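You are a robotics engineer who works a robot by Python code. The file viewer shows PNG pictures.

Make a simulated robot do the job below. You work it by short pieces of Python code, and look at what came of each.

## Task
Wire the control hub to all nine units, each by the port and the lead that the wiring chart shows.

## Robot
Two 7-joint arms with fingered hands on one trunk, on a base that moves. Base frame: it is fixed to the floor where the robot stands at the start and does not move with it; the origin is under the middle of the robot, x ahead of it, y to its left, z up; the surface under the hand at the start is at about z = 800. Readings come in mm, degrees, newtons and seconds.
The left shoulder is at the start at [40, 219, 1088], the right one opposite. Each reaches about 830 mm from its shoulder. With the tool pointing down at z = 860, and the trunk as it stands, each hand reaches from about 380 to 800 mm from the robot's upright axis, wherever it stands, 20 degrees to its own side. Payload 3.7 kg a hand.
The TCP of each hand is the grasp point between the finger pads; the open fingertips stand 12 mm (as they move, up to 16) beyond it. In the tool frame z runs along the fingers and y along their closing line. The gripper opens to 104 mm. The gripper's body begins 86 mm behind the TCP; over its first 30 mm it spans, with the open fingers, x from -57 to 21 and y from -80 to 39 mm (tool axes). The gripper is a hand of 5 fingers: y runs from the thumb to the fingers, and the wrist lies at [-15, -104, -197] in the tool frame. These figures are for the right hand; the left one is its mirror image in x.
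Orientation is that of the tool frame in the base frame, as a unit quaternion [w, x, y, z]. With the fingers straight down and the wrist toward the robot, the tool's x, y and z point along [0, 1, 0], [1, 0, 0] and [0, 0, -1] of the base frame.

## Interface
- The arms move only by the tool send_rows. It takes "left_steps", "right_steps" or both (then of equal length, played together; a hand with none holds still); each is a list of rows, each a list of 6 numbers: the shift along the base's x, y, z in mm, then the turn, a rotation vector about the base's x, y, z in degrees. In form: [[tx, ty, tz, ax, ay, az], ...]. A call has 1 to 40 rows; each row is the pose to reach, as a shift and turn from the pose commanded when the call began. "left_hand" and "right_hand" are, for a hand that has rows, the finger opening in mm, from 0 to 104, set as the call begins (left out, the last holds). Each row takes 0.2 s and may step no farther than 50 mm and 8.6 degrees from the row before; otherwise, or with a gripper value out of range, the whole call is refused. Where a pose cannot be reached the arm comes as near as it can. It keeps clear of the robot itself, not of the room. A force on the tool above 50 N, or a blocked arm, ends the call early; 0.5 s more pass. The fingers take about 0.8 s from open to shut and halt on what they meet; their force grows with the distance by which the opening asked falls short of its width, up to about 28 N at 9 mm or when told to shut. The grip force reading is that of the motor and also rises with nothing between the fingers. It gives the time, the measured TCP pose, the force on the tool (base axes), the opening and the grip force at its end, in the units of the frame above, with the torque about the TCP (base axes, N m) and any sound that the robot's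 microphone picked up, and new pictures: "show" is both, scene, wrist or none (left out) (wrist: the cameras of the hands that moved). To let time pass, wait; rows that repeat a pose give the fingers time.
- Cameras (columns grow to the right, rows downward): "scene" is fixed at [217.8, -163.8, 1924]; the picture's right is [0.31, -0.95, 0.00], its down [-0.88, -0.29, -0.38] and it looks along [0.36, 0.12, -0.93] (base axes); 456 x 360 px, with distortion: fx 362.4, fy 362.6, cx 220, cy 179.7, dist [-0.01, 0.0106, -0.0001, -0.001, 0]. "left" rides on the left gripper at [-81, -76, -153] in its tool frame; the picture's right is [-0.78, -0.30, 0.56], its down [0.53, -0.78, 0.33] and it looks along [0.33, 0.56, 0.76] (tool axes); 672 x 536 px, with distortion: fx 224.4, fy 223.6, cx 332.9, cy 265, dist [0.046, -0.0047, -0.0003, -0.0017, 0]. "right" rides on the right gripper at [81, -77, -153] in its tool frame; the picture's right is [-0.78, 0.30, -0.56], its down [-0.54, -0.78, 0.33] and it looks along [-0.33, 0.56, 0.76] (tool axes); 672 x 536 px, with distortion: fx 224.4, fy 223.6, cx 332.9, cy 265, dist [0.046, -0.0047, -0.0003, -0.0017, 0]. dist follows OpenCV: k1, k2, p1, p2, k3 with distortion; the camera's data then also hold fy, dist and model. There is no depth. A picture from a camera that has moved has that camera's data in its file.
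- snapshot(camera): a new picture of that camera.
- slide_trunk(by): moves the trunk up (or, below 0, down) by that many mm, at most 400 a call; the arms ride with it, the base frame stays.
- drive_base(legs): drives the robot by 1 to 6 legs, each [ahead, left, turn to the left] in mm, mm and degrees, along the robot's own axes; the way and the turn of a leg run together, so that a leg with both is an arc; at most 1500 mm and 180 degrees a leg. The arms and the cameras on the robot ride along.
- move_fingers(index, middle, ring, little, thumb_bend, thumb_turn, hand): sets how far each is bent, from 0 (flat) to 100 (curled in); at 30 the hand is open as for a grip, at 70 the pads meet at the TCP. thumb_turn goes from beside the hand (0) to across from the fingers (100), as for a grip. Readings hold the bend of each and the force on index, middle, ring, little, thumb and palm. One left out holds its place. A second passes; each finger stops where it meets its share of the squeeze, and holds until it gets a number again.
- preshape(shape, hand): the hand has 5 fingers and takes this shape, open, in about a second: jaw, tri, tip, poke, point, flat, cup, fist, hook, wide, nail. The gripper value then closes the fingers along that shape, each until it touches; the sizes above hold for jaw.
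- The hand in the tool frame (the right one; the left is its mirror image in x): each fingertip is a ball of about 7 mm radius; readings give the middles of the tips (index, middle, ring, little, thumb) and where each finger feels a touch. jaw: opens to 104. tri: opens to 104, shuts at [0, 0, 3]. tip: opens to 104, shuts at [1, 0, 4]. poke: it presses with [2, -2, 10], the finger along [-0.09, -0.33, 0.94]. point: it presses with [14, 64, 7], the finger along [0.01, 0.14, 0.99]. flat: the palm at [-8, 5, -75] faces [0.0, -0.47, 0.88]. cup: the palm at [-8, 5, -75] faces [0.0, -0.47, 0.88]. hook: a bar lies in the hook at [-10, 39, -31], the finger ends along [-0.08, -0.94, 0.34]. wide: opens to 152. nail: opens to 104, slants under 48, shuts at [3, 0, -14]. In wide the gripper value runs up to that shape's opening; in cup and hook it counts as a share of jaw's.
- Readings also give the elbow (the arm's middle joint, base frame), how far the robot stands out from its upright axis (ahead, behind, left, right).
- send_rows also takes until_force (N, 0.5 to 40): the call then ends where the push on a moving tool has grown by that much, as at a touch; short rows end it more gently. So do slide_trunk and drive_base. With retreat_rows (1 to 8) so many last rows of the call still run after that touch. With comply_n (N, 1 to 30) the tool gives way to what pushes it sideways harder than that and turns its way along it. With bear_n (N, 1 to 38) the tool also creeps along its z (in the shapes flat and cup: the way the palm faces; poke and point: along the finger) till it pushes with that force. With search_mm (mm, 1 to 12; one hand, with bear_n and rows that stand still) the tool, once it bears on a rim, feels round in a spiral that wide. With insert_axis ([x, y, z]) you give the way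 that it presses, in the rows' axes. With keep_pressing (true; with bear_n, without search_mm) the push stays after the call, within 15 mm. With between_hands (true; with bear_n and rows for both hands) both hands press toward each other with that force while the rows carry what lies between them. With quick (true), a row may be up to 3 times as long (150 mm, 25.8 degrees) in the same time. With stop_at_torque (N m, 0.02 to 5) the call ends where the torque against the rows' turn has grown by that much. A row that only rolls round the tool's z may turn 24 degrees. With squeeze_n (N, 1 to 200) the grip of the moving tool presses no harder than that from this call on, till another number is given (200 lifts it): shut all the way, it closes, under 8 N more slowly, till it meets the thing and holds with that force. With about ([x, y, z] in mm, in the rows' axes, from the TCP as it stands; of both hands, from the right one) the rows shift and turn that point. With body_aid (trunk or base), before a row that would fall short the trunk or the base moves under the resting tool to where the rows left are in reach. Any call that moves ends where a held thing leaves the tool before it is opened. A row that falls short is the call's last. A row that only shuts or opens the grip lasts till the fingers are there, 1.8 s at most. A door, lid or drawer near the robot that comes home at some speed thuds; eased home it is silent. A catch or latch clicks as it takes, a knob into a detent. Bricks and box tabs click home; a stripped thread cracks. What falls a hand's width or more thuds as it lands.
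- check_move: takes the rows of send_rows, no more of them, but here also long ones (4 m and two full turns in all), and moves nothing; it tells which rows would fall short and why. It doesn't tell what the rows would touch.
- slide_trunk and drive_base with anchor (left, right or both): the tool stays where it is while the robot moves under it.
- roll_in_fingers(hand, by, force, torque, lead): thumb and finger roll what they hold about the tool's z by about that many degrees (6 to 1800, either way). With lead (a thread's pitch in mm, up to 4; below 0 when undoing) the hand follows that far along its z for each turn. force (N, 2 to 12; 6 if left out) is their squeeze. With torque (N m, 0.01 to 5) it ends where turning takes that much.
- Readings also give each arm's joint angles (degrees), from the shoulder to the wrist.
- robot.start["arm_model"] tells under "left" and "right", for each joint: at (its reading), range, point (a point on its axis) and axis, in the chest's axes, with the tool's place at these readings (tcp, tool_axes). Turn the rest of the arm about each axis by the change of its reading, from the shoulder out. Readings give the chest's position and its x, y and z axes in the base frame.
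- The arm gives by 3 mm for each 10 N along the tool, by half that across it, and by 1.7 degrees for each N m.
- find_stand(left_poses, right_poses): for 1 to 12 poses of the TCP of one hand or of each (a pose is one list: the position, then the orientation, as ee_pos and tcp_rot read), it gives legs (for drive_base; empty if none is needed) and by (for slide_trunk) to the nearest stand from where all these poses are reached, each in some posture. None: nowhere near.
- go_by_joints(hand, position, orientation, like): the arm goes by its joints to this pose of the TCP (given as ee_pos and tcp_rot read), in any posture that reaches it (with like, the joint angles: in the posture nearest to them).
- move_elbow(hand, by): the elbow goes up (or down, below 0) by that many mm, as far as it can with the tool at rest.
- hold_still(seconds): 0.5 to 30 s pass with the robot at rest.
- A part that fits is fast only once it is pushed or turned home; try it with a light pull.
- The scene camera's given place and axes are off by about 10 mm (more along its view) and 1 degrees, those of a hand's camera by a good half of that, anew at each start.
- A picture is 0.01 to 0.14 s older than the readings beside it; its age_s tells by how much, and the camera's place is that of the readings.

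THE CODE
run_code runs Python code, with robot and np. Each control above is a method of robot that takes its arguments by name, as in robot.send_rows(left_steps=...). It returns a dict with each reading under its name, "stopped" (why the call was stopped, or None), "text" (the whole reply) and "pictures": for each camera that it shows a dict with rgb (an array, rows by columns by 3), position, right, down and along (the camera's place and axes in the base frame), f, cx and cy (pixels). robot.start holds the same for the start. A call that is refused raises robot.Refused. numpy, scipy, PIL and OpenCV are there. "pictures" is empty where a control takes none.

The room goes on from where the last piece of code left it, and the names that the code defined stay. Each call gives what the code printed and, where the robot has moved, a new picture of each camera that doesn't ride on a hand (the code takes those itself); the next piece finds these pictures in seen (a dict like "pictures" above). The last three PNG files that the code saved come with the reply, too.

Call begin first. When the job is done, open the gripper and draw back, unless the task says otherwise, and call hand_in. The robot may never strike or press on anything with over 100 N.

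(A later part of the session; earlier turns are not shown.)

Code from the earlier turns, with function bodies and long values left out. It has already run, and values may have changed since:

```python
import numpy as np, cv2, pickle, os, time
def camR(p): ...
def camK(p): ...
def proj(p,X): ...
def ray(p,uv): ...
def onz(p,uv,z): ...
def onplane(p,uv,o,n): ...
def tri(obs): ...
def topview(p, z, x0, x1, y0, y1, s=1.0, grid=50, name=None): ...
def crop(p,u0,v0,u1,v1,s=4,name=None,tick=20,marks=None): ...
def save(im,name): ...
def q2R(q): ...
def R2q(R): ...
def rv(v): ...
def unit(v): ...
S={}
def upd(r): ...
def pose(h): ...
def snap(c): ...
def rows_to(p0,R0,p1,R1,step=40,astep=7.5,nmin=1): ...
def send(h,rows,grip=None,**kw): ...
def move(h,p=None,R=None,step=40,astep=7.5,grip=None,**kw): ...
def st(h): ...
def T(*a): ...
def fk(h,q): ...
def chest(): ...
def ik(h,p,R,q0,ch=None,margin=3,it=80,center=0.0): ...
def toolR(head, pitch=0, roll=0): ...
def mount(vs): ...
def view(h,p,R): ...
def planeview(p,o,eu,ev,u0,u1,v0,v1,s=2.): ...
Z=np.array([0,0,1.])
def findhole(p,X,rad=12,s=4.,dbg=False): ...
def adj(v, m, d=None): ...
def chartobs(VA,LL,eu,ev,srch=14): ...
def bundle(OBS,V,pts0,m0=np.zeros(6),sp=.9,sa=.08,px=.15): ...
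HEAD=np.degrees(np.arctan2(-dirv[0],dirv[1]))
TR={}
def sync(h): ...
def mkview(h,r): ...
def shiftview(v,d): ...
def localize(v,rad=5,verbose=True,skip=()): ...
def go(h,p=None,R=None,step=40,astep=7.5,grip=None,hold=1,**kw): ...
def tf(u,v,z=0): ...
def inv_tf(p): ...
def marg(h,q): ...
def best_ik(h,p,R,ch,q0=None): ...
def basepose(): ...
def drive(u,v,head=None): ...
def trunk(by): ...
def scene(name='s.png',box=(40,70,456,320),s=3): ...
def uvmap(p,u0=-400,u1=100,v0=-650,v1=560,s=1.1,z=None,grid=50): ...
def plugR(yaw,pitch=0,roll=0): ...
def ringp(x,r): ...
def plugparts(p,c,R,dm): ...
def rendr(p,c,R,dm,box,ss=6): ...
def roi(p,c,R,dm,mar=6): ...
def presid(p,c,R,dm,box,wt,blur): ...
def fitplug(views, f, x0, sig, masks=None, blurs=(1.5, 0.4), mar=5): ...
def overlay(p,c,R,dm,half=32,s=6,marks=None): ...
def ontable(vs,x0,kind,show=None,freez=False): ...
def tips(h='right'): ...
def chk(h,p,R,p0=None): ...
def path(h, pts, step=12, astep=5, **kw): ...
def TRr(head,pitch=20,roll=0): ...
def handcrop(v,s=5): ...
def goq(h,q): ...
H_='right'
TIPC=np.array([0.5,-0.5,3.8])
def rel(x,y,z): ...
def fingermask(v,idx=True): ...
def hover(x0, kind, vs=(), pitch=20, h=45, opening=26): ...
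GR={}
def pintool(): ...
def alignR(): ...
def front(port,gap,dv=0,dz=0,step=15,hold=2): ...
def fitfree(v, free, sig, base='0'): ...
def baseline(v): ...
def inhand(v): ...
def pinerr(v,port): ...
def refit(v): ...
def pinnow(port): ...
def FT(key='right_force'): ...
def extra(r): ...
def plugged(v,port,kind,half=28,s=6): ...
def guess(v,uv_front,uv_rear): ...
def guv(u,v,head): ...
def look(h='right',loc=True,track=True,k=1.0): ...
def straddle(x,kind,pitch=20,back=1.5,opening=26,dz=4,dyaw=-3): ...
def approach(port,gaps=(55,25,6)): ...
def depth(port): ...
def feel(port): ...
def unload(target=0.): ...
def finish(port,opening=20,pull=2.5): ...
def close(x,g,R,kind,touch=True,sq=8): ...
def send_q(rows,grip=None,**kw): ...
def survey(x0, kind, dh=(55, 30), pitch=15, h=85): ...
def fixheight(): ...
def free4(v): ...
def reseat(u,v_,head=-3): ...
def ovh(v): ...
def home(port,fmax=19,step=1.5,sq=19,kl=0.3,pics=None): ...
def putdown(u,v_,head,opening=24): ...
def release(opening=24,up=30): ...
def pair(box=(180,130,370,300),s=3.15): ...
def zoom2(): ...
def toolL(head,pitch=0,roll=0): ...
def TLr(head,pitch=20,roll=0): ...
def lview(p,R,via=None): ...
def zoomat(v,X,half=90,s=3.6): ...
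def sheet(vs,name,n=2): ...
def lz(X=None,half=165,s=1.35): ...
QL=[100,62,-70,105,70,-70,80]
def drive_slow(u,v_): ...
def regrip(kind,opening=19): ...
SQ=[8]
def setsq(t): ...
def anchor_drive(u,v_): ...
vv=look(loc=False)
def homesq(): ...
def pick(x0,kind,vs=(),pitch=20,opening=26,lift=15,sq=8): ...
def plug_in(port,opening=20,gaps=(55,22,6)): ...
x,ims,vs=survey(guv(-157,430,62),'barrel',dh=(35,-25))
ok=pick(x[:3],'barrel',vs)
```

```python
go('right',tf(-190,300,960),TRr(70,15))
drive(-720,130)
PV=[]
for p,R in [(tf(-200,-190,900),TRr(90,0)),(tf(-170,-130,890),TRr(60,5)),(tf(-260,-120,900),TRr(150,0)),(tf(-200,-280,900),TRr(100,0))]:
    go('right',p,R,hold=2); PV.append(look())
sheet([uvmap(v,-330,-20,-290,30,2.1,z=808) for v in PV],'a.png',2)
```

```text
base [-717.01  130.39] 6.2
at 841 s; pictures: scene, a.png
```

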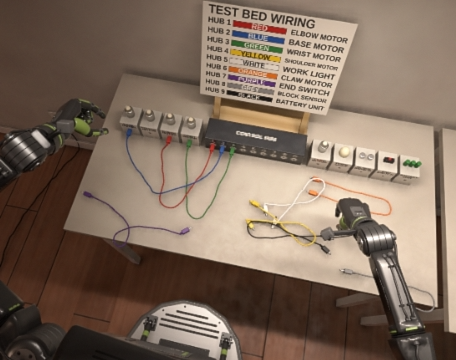

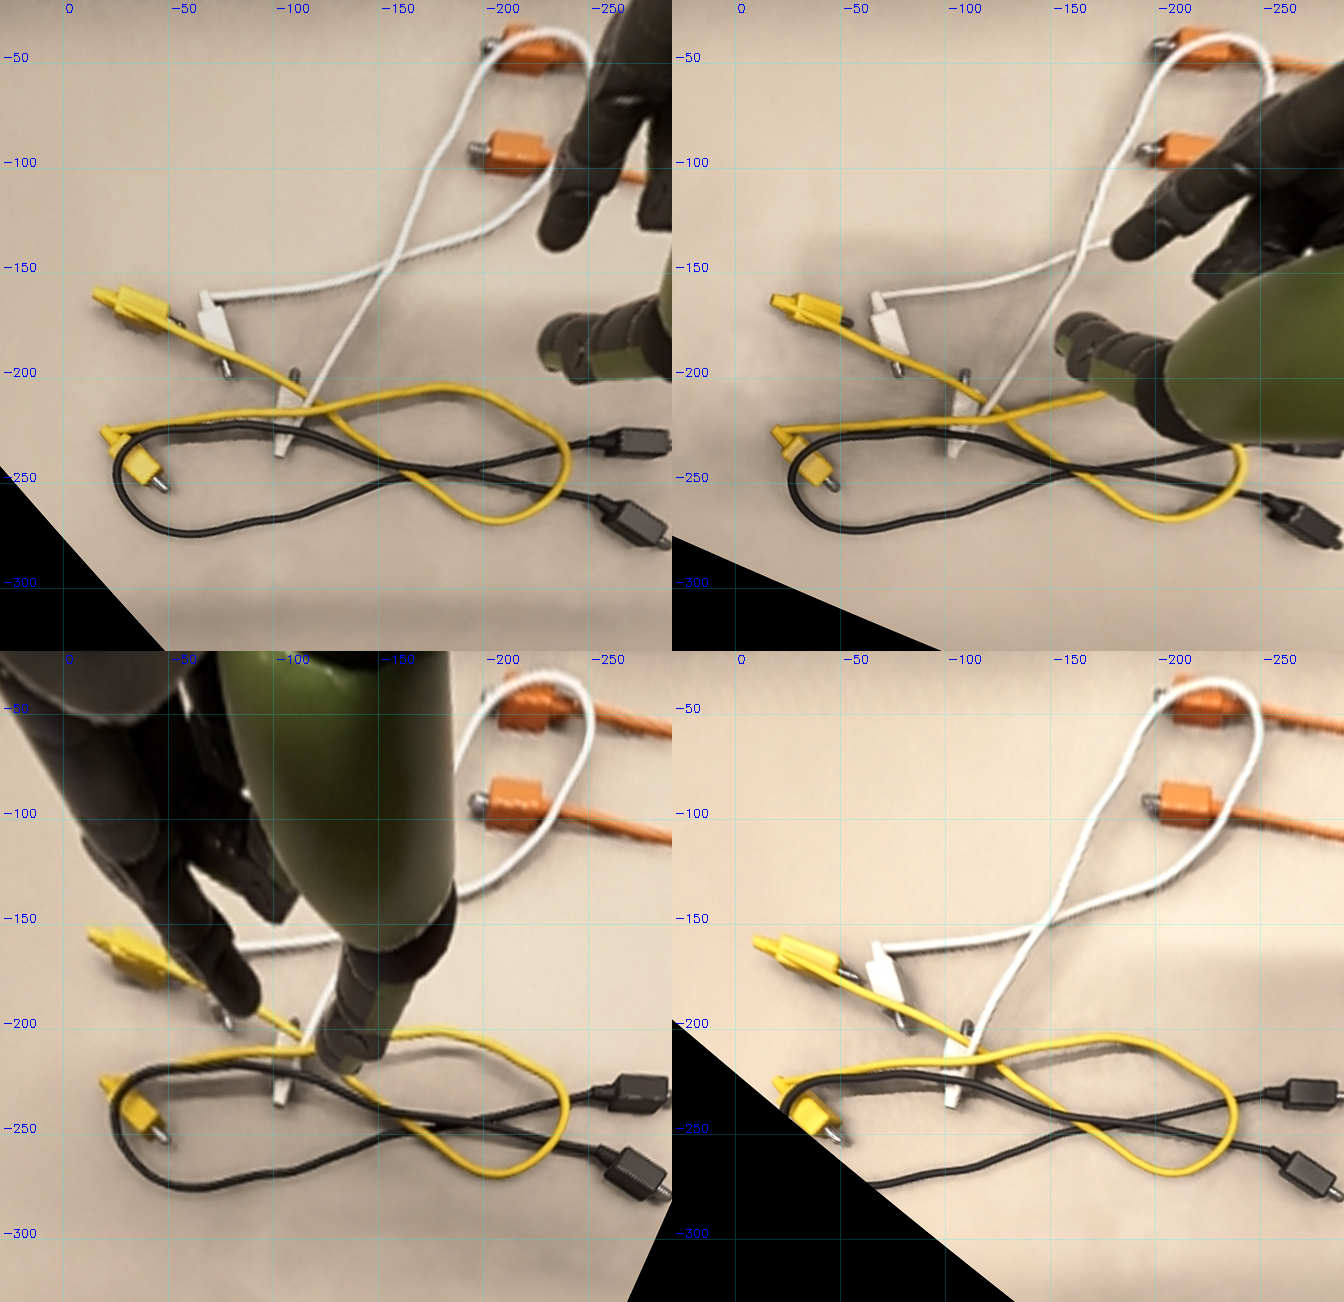

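```python
def colscore(rgb,col):
    I=rgb.astype(np.float32); r,g,b=I[...,0],I[...,1],I[...,2]; s=r+g+b+20
    if col=='yellow': return np.clip((g-b)/s-0.10,0,None)
    if col=='black': return np.clip(110-s/3,0,None)/100
    if col=='white': return np.clip((b-r)/s+0.035,0,None)*(s>450)
def cord3d(vs,u,v_,ang,col,W_=14):
    t=rv([0,0,HEAD+ang])@np.array([1.,0,0]); n=np.cross(Z,t); rays=[]
    for p in vs:
        s=np.arange(-W_,W_,.25); X=tf(u,v_,808)+s[:,None]*n; uv=proj(p,X).astype(np.float32)
        c=colscore(cv2.remap(p['rgb'],uv[None,:,0],uv[None,:,1],cv2.INTER_LINEAR)[0],col)
        if c.max()<0.03: continue
        c=c*(c>c.max()*.4); s0=(c*s).sum()/c.sum(); X0=tf(u,v_,808)+s0*n; d=X0-p['position']
        rays.append((s0,(d@n)/d[2]))
    A=np.array([[1,-k] for _,k in rays]); b_=np.array([s for s,_ in rays]); x,res,_,_=np.linalg.lstsq(A,b_,rcond=None)
    X=tf(u,v_,808)+x[0]*n+Z*x[1]; print(col,inv_tf(X),'slopes',A[:,1],'res',A@x-b_); return X
go('right',tf(-120,-200,900),TRr(30,10),hold=2); PV.append(look())
go('right',tf(-270,-260,900),TRr(140,0),hold=2); PV.append(look())
for a_ in [(-204,-178,90),(-214,-218,55),(-245,-240,0),(-268,-207,90),(-256,-178,50)]:
    cord3d([PV[i] for i in (0,3,4,5)],*a_,'yellow',9)
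sheet([uvmap(v,-310,-170,-310,-130,3.6,z=808,grid=20) for v in PV[4:]],'a.png',2)
```

```text
yellow [-206.   -178.    813.44] slopes [-0.3  -0.37  0.39 -0.76] res [-0.2  -0.02  0.09  0.14]
yellow [-218.41 -214.92  812.91] slopes [-0.47 -0.28  0.11 -0.46] res [-0.18 -0.16  0.04  0.29]
yellow [-245.   -236.31  812.43] slopes [-0.56 -0.12 -0.52  0.12] res [-0.17  0.13  0.13 -0.09]
yellow [-267.64 -207.    803.68] slopes [-0.04 -0.1   0.61 -0.48] res [-0.12 -0.23  0.13  0.22]
yellow [-254.   -179.68  804.28] slopes [-0.28 -0.05  0.24 -0.19] res [-0.2  -0.19  0.02  0.37]
at 847 s; pictures: scene, a.png
```

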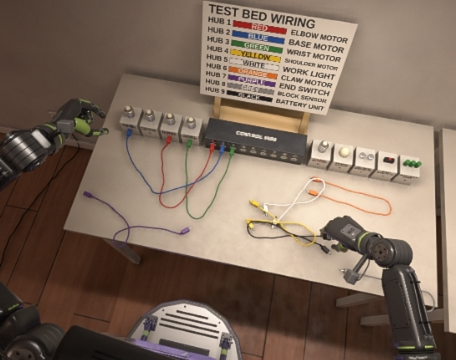

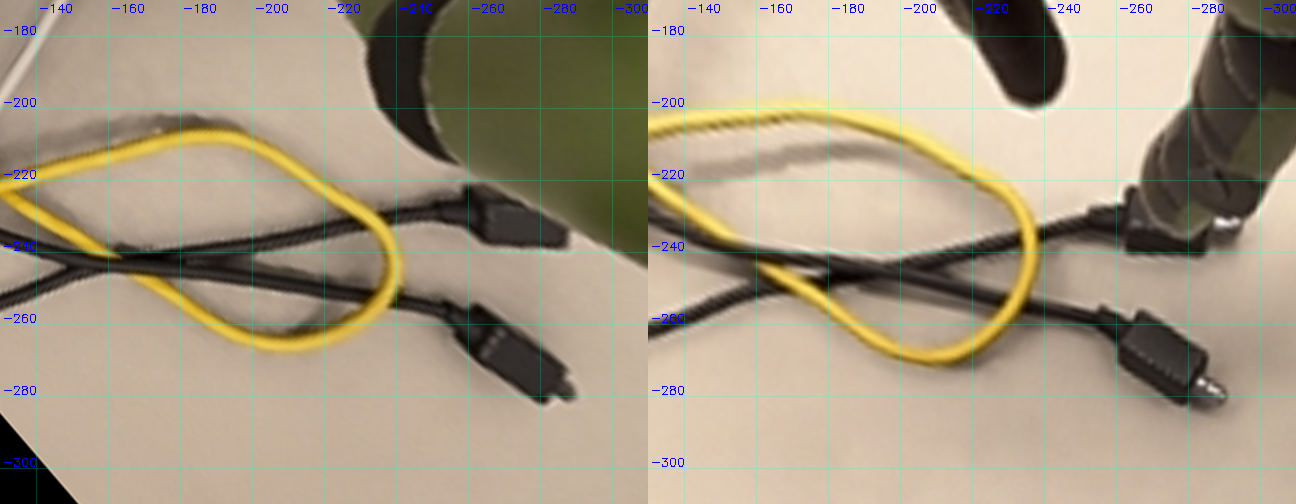

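```python
go('left',tf(-200,220,1030),TLr(-100,10,-20))
v=lview(tf(-220,80,910),TLr(-105,0,-20))
Xc=cord3d([PV[i] for i in (0,3,4,5)],-206,-186,80,'yellow',9)
R=TRr(80,15)
go('right',Xc+Z*40-R@TIPC,R,grip=22,step=25,hold=2); look()
go('right',Xc+Z*12-R@TIPC,R,step=8,hold=2); look(k=.5)
go('right',Xc-Z*1.2-R@TIPC,R,step=4,hold=2); v=look(k=.5); print(v['tp']+v['tR']@TIPC-Xc,S['right_finger forces'])
ims=[handcrop(v,5)]
r=send('right',[[0]*6]*7,0,squeeze_n=8); SQ[0]=8; st('right'); v=look(k=.5); ims.append(handcrop(v,5))
ims.append(lz(tf(-220,-150,820),110,2)); sheet(ims,'a.png',3)
```

```text
yellow [-206.13 -185.98  811.55] slopes [-0.36 -0.34  0.33 -0.68] res [-0.11 -0.19  0.1   0.19]
[ 1.04 -0.69 -1.97] [0.0, 0.0, 0.0, 0.0, 0.0, 0.0]
right t 860.0 pos [594.0, -294.2, 814.6] q [-0.091, 0.723, 0.679, 0.093] F [0.5, -0.4, 0.9] w 0.0 gf 3.2 ff [0.0, 0.1, 0.0, 0.1, 0.7, 0.1] J [87.3, 69.8, -106.2, 105.7, 56.5, -39.5, 67.7]
at 860 s; pictures: scene, a.png
```

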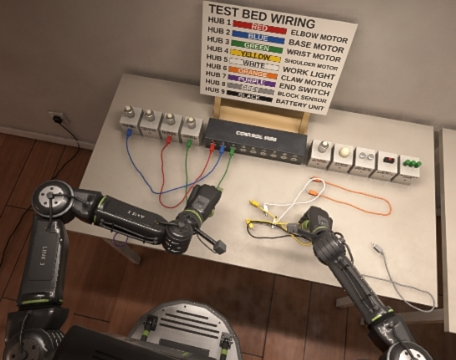

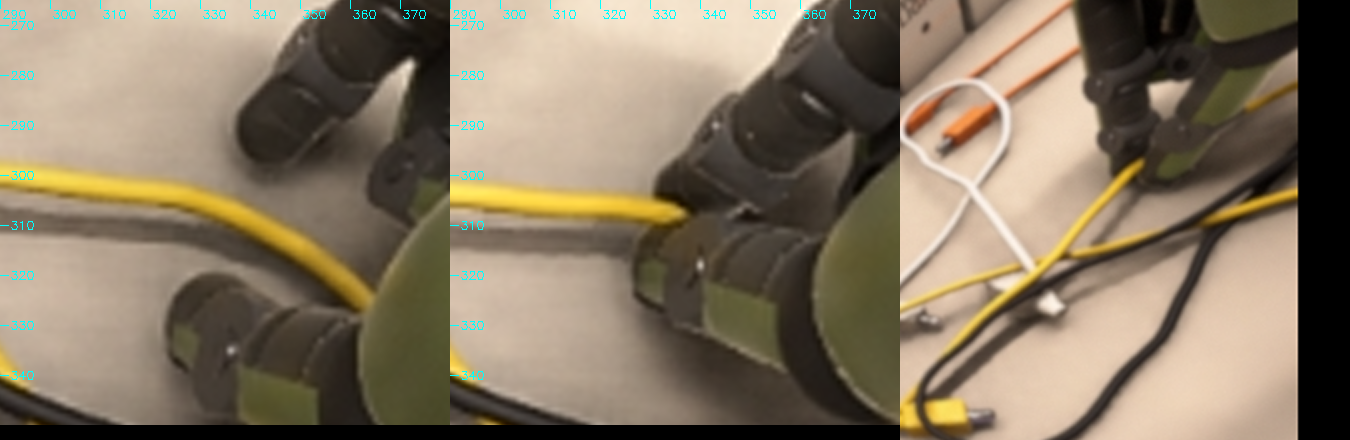

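```python
ims=[]
for dz in [15,20]:
    go('right',TR['right'][0]+Z*dz,None,step=5,hold=2); st('right'); v=look(k=.5); ims+=[handcrop(v,5),lz(tf(-220,-150,820),110,2)]
sheet(ims,'a.png',2)
```

```text
right t 861.5 pos [593.1, -295.5, 827.4] q [-0.091, 0.723, 0.679, 0.093] F [0.6, 0.2, 0.2] w 0.0 gf 6.4 ff [0.1, 0.0, 0.0, 0.0, 0.0, 0.0] J [88.9, 70.6, -105.3, 106.6, 58.7, -41.4, 65.9]
right t 862.8 pos [592.4, -295.8, 846.8] q [-0.091, 0.723, 0.679, 0.093] F [0.0, 0.0, 0.4] w 0.0 gf 7.7 ff [0.0, 0.1, 0.0, 0.0, 0.1, 0.1] J [90.8, 71.4, -104.0, 107.6, 61.5, -43.9, 64.0]
at 863 s; pictures: scene, a.png
```

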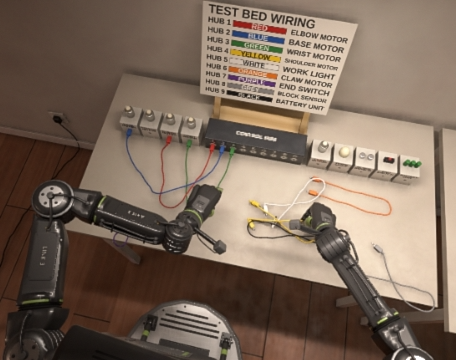

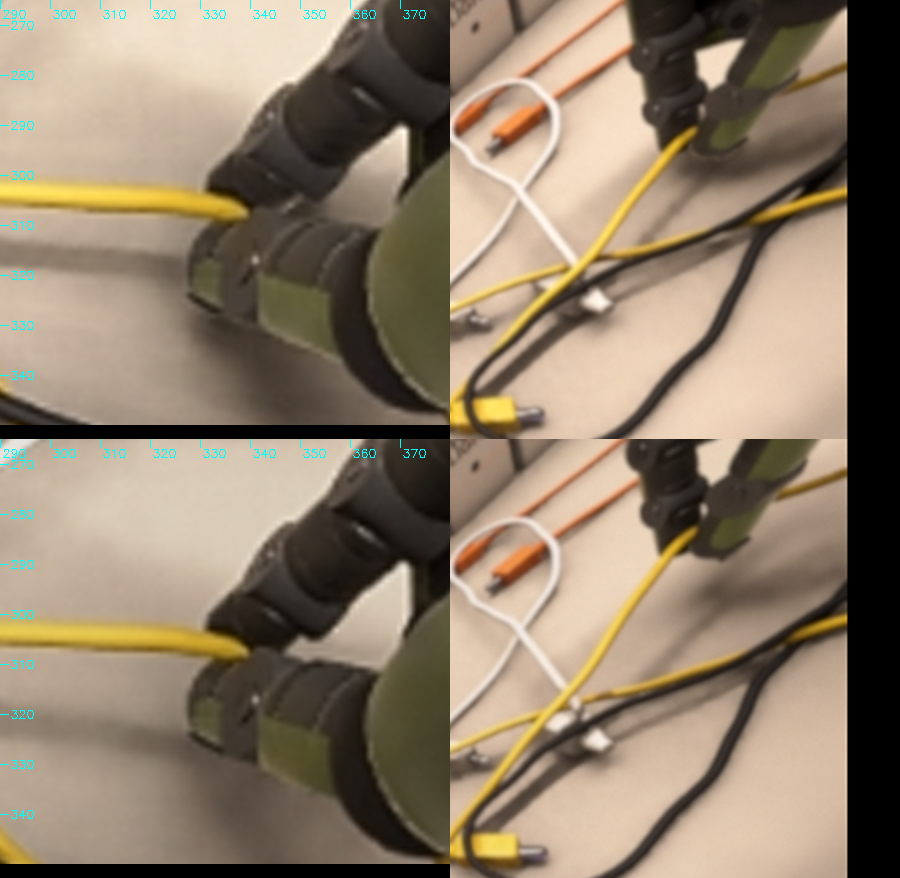

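```python
def lfull(): 
    v=look('left',loc=False,track=False); return crop(v,330,100,672,480,1.9,tick=0)
go('right',tf(-165,-215,865),None,step=6,hold=2); ims=[lfull()]
go('right',tf(-160,-300,870),None,step=6,hold=2); ims.append(lfull())
sheet(ims,'a.png',2); scene(box=(220,150,420,290),s=4.5)
```

```text
at 869 s; pictures: scene, a.png, s.png
```

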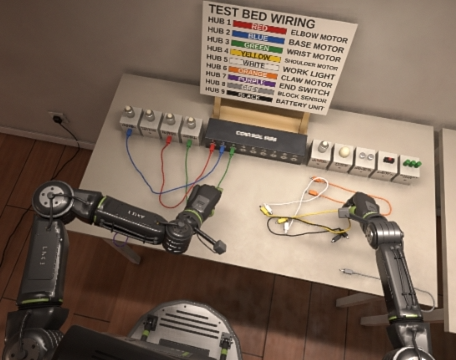

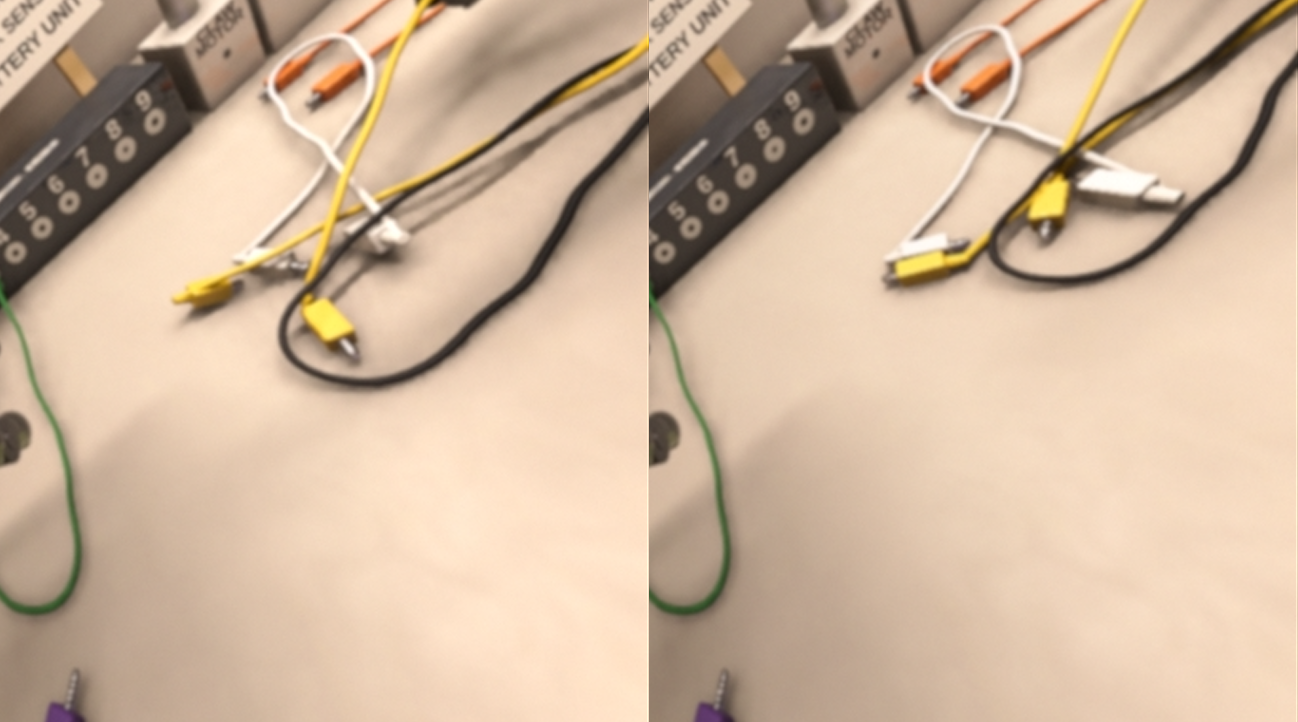

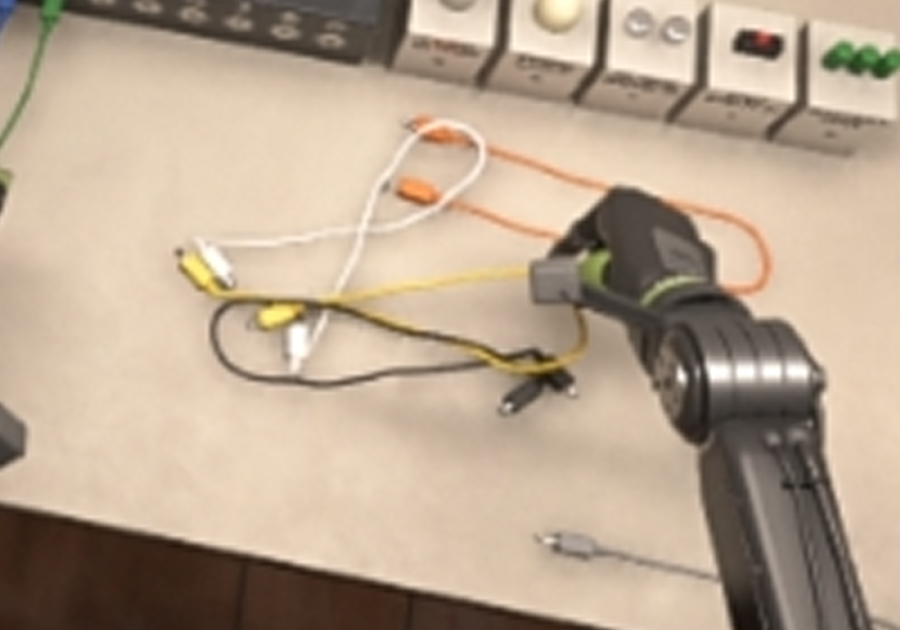

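```python
v1=lview(tf(-230,-70,900),TLr(-105,0,-15))
v2=lview(tf(-170,-90,900),TLr(-150,0,-10))
vr=look(loc=True,track=False)
sheet([zoomat(v1,tf(-210,-200,810),150,2.2),zoomat(v2,tf(-210,-200,810),150,2.2),zoomat(vr,tf(-210,-200,810),150,2.2)],'a.png',2)
```

```text
at 873 s; pictures: scene, a.png
```

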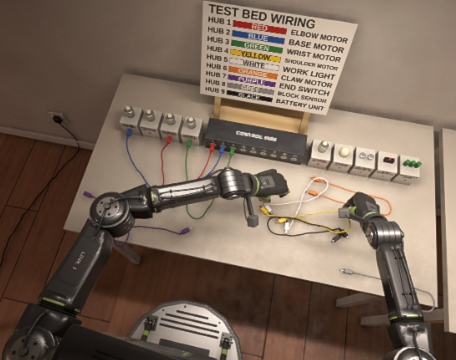

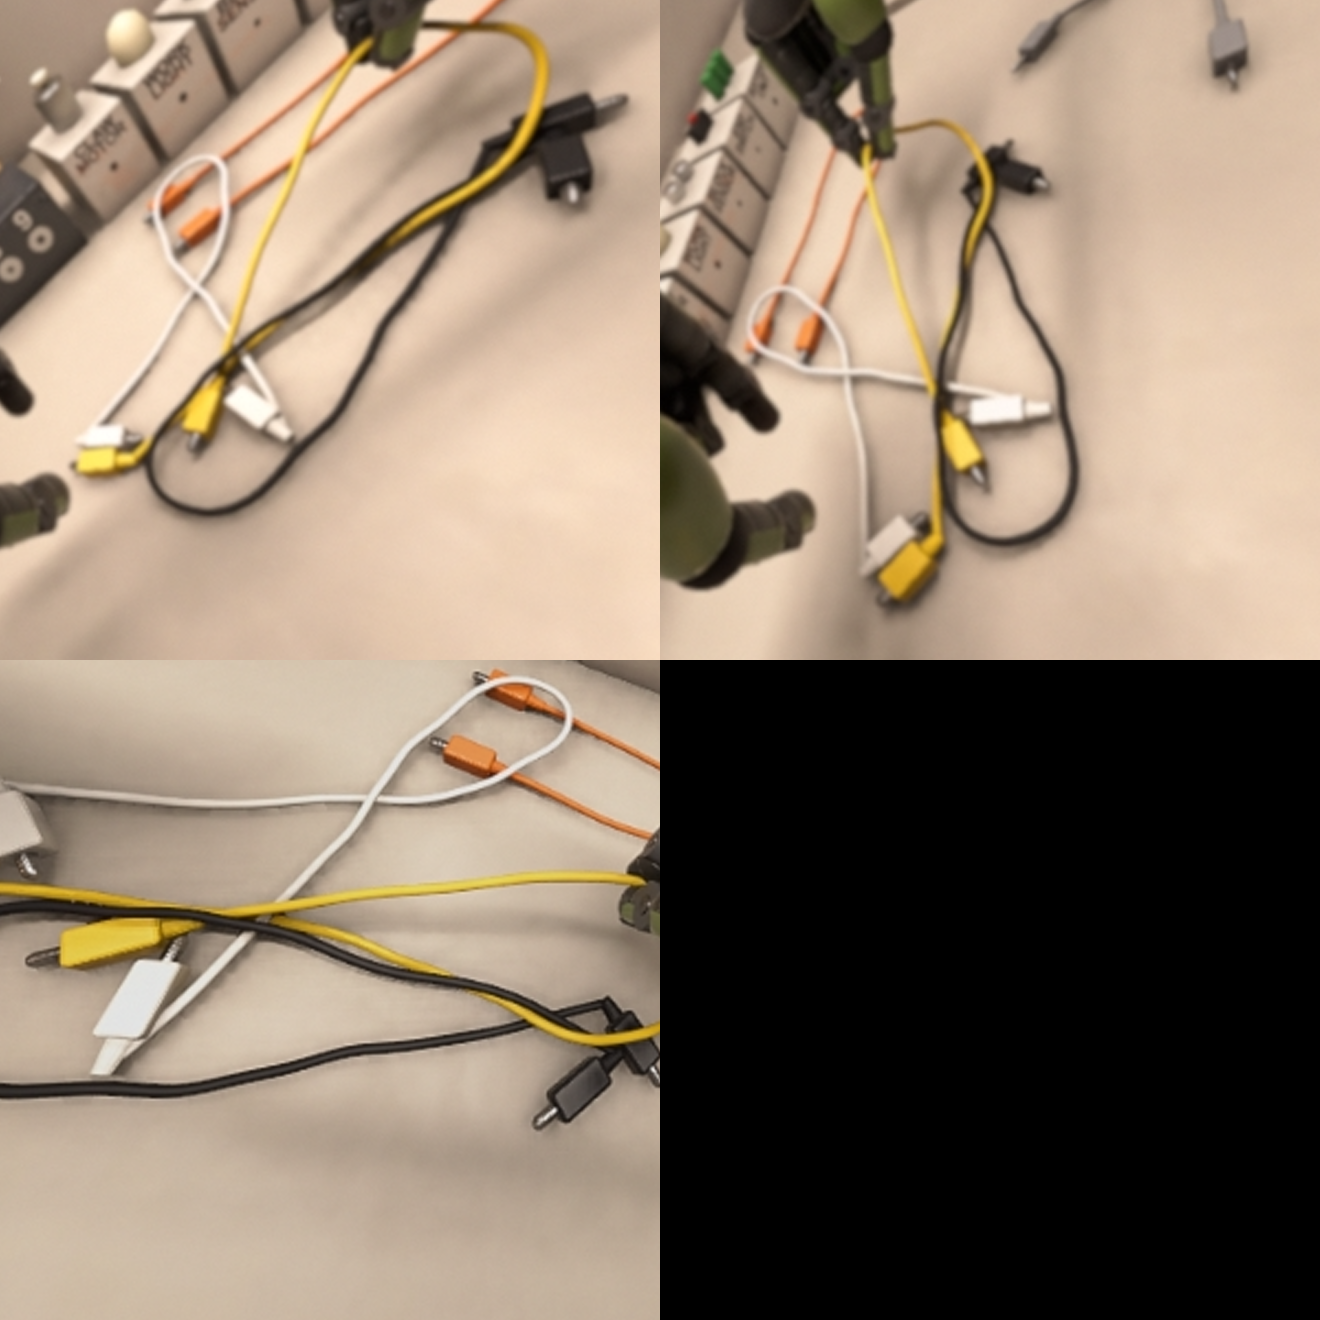

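```python
def two(X=None):
    X=tf(-200,-230,810) if X is None else X
    return [zoomat(look('left',loc=False,track=False),X,150,2.2),crop(scene(None),235,140,400,305,4,tick=0)]
go('right',tf(-115,-350,900),TRr(105,15),step=6,hold=2); ims=two()
go('right',tf(-120,-420,950),TRr(105,15),step=6,hold=2); ims+=two()
sheet(ims,'a.png',2); st('right')
```

```text
off target right [  0.4  35.3 -25.4] 0.2
right t 878.7 pos [704.0, -479.3, 924.6] q [-0.109, 0.559, 0.819, 0.074] F [-0.1, -0.3, 0.3] w 0.0 gf 8.4 ff [0.0, 0.0, 0.0, 0.0, 0.0, 0.1] J [89.9, 44.0, -82.9, 12.3, 120.0, -76.2, -46.5]
at 879 s; pictures: scene, a.png
```

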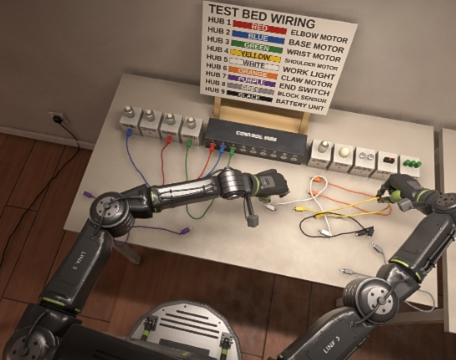

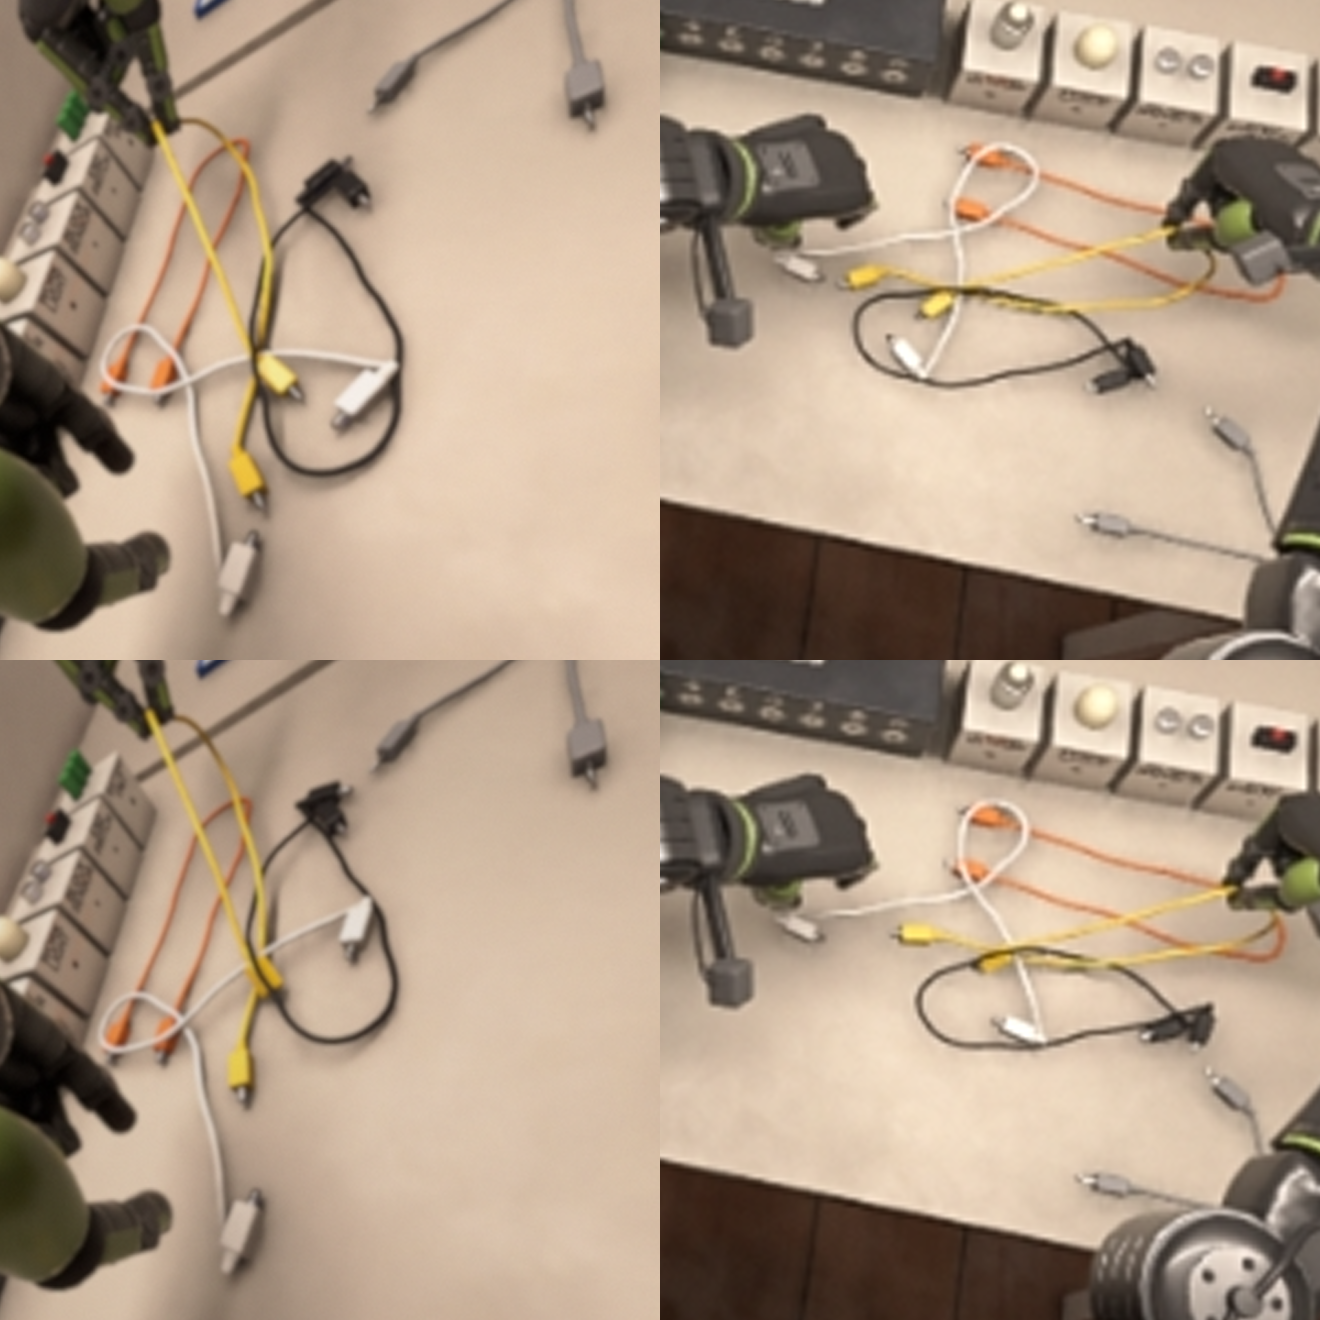

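```python
go('left',tf(-200,-10,940),TLr(-135,0,-20),step=20)
go('right',tf(-130,-310,1010),TRr(85,15),step=7,hold=2); ims=two(tf(-180,-230,860))
go('right',tf(-130,-260,1090),TRr(80,15),step=7,hold=4); ims+=two(tf(-180,-230,860))
sheet(ims,'a.png',2); st('right')
```

```text
right t 887.9 pos [676.2, -357.9, 1091.0] q [-0.09, 0.72, 0.681, 0.094] F [0.3, -0.9, -0.8] w 0.0 gf 8.0 ff [0.0, 0.0, 0.1, 0.0, 0.1, 0.0] J [111.5, 59.7, -90.8, 74.1, 91.9, -70.6, 29.5]
at 889 s; pictures: scene, a.png
```

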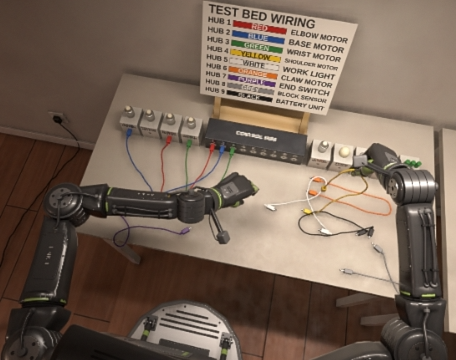

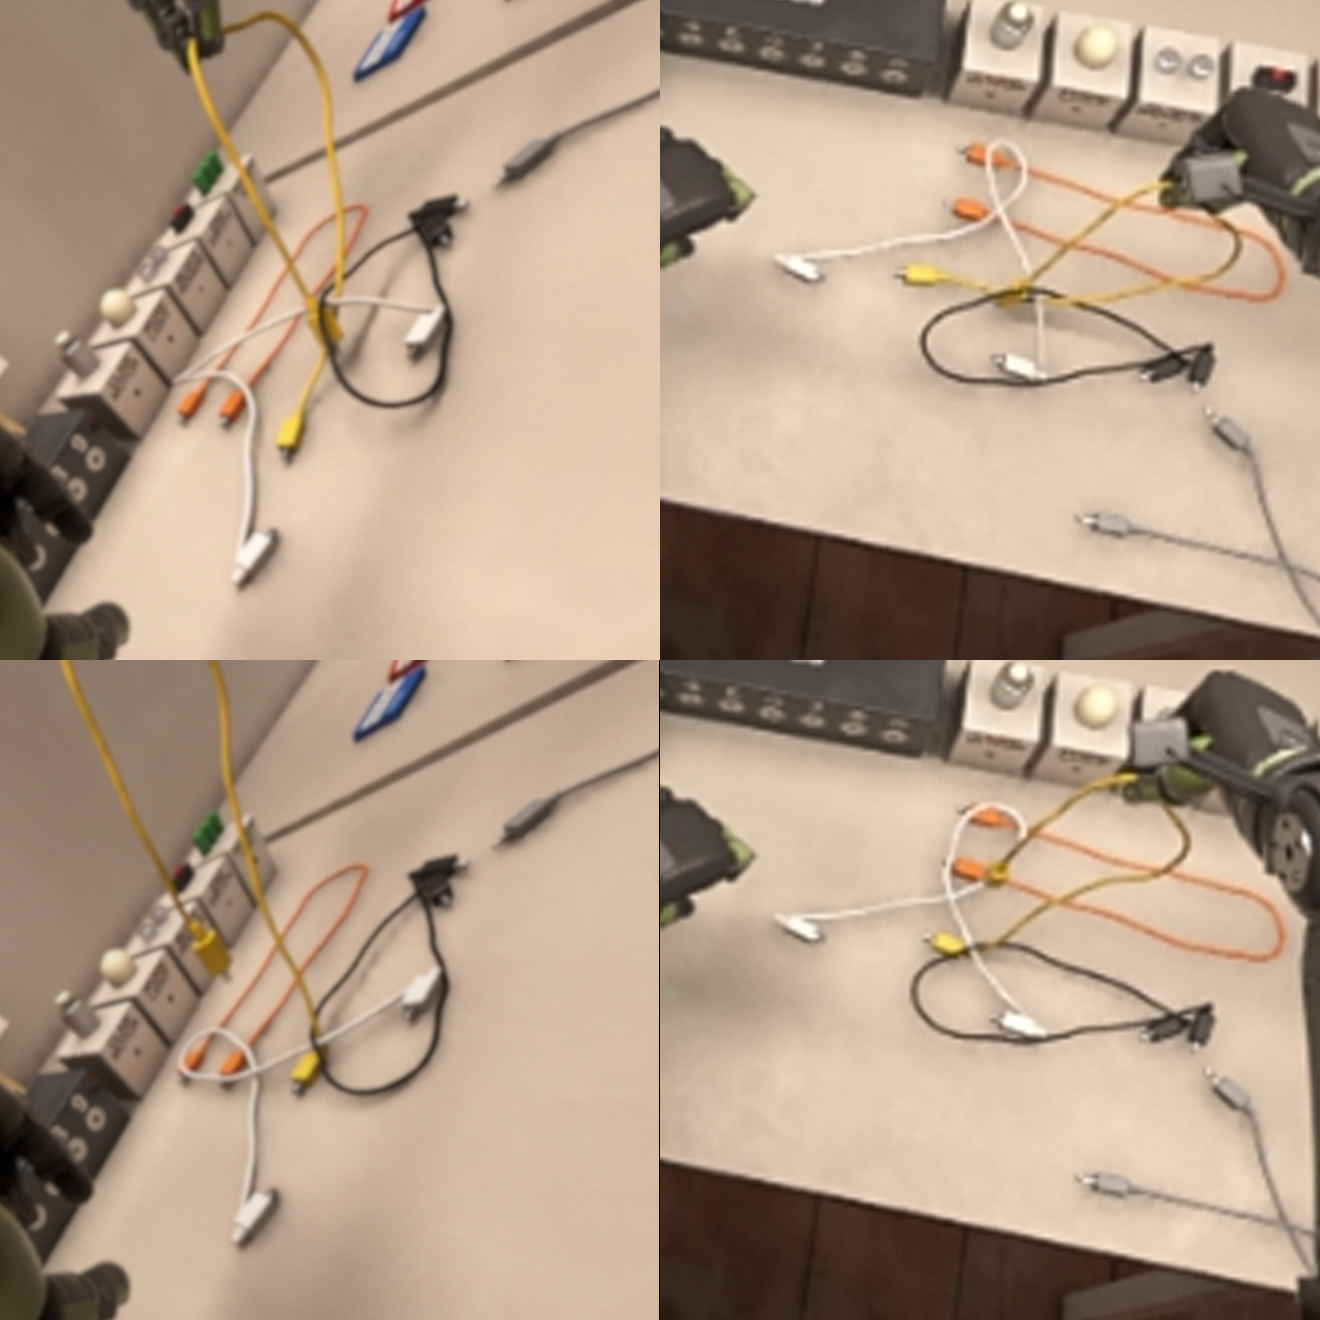

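```python
go('right',tf(-120,-235,1170),TRr(80,15),step=6,hold=6); ims=two(tf(-160,-220,880))
sheet(ims,'a.png',2); st('right')
```

```text
right t 897.5 pos [679.4, -329.7, 1169.3] q [-0.09, 0.72, 0.681, 0.094] F [-0.2, -0.3, -0.4] w 0.0 gf 8.4 ff [0.1, 0.1, 0.0, 0.0, 0.1, 0.1] J [118.4, 50.4, -88.9, 63.7, 93.1, -79.0, 28.7]
at 898 s; pictures: scene, a.png
```

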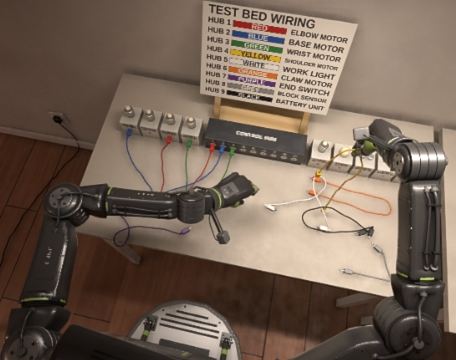

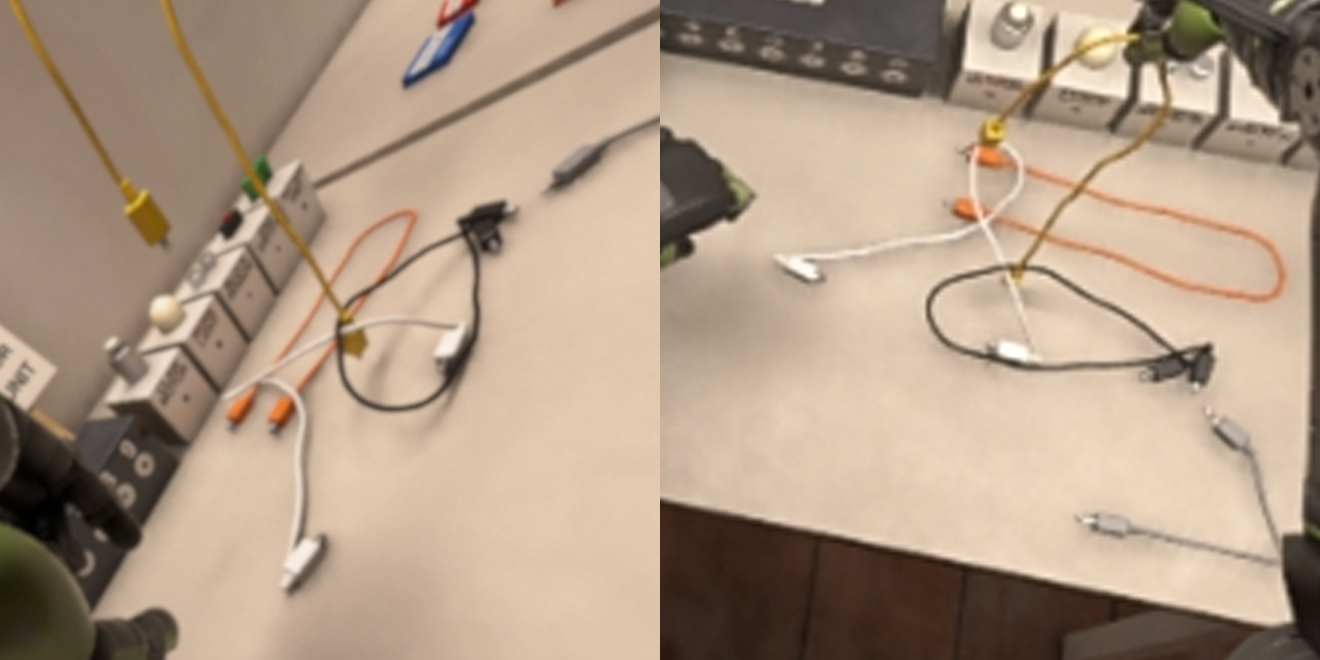

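```python
go('right',tf(-170,-265,1145),None,step=6,hold=4); ims=two(tf(-180,-240,850))
go('right',tf(-185,-285,1150),None,step=6,hold=4)
go('right',tf(-185,-285,1215),None,step=5,hold=4); ims+=two(tf(-180,-240,870))
sheet(ims,'a.png',2); st('right')
```

```text
right t 908.4 pos [622.1, -388.5, 1216.3] q [-0.09, 0.72, 0.681, 0.094] F [-0.1, 1.2, -0.4] w 0.0 gf 8.5 ff [0.0, 0.0, 0.0, 0.0, 0.0, 0.1] J [127.4, 57.6, -89.4, 65.9, 95.6, -87.9, 24.4]
at 910 s; pictures: scene, a.png
```

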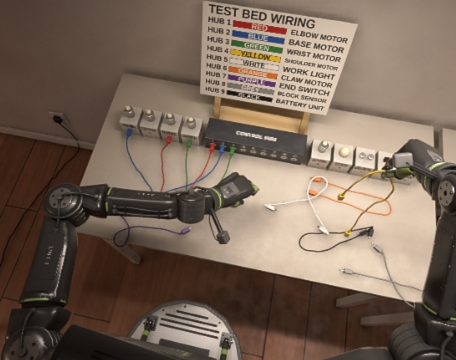

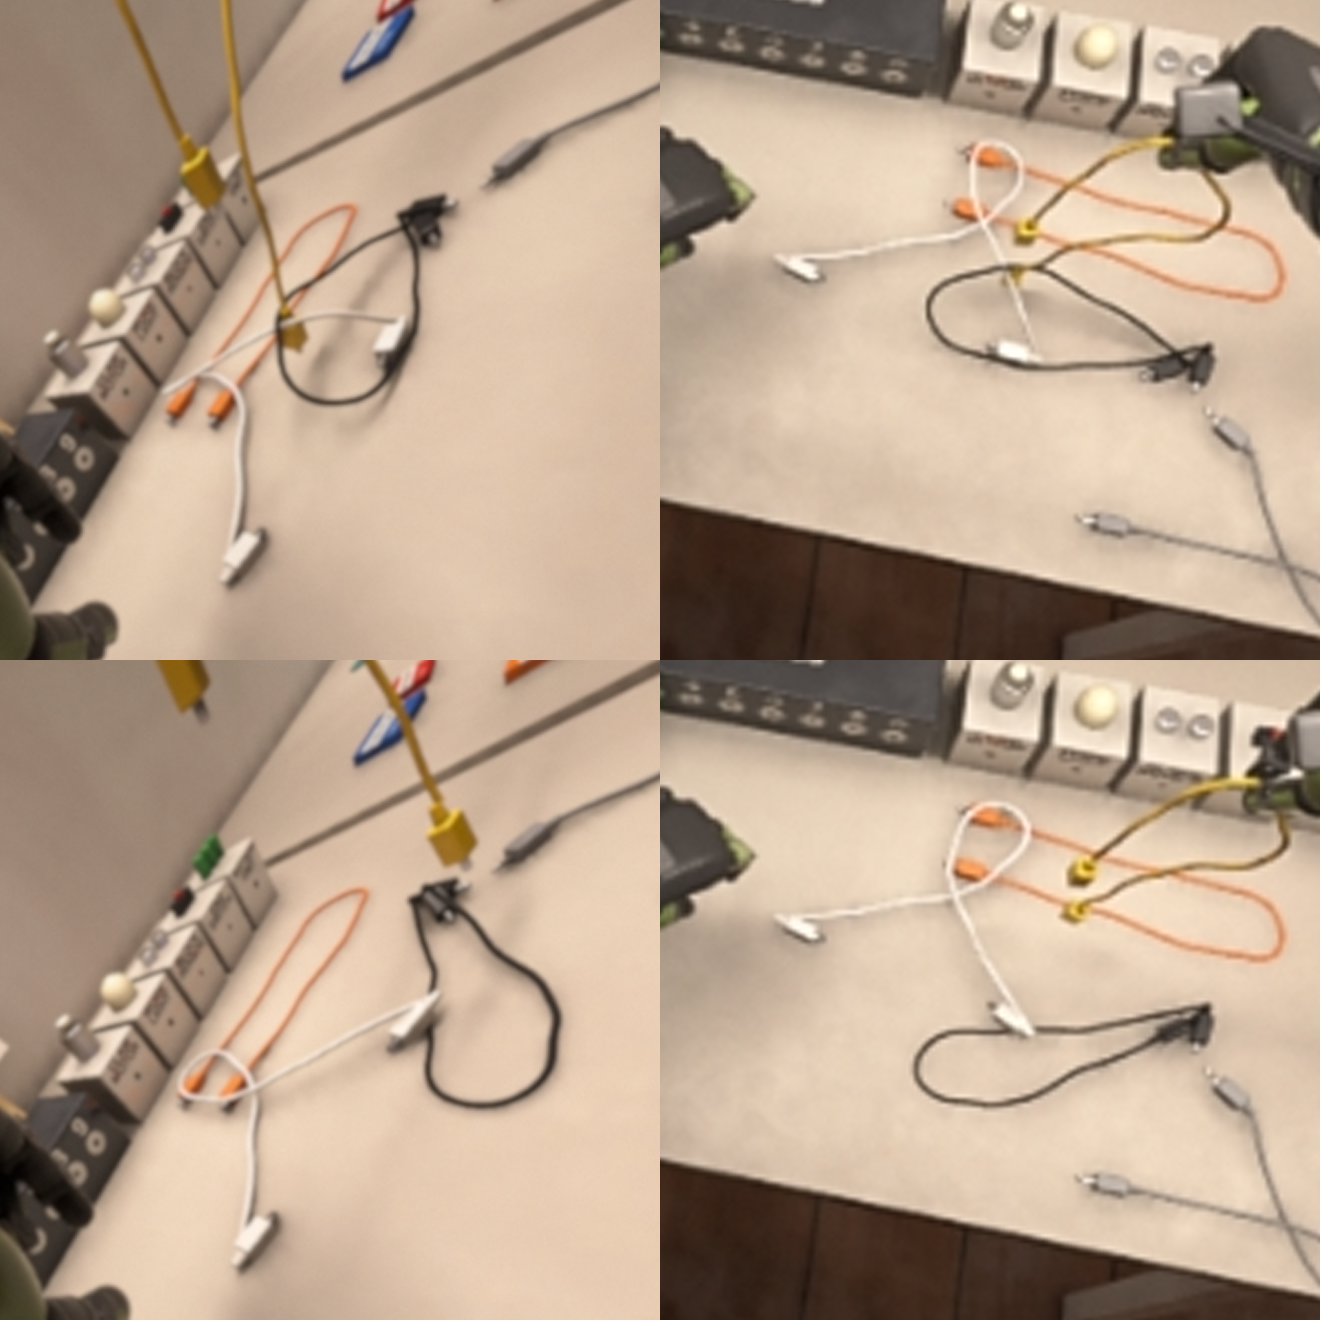

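```python
go('left',tf(-220,200,1060),TLr(-100,10,-25),step=25)
goq('left',QL)
path('right',[(tf(-140,-150,1220),TRr(60,15)),(tf(-110,-10,1220),TRr(20,15))],step=7)
upd(robot.hold_still(seconds=2)); v=look(loc=False,track=False); vl=look('left',loc=False,track=False)
sheet([v,vl],'a.png',2); st('right')
```

```text
None [107.4, 63.0, -79.3, 105.2, 72.2, -66.7, 81.5] [0.3, -0.5, -0.7]
right t 930.8 pos [666.7, -104.7, 1221.3] q [-0.027, 0.965, 0.231, 0.125] F [0.7, 0.1, -0.2] w 0.0 gf 7.5 ff [0.0, 0.1, 0.0, 0.1, 0.0, 0.0] J [126.5, 5.6, -100.4, 46.4, 79.5, -107.6, 103.0]
at 932 s; pictures: scene, a.png
```

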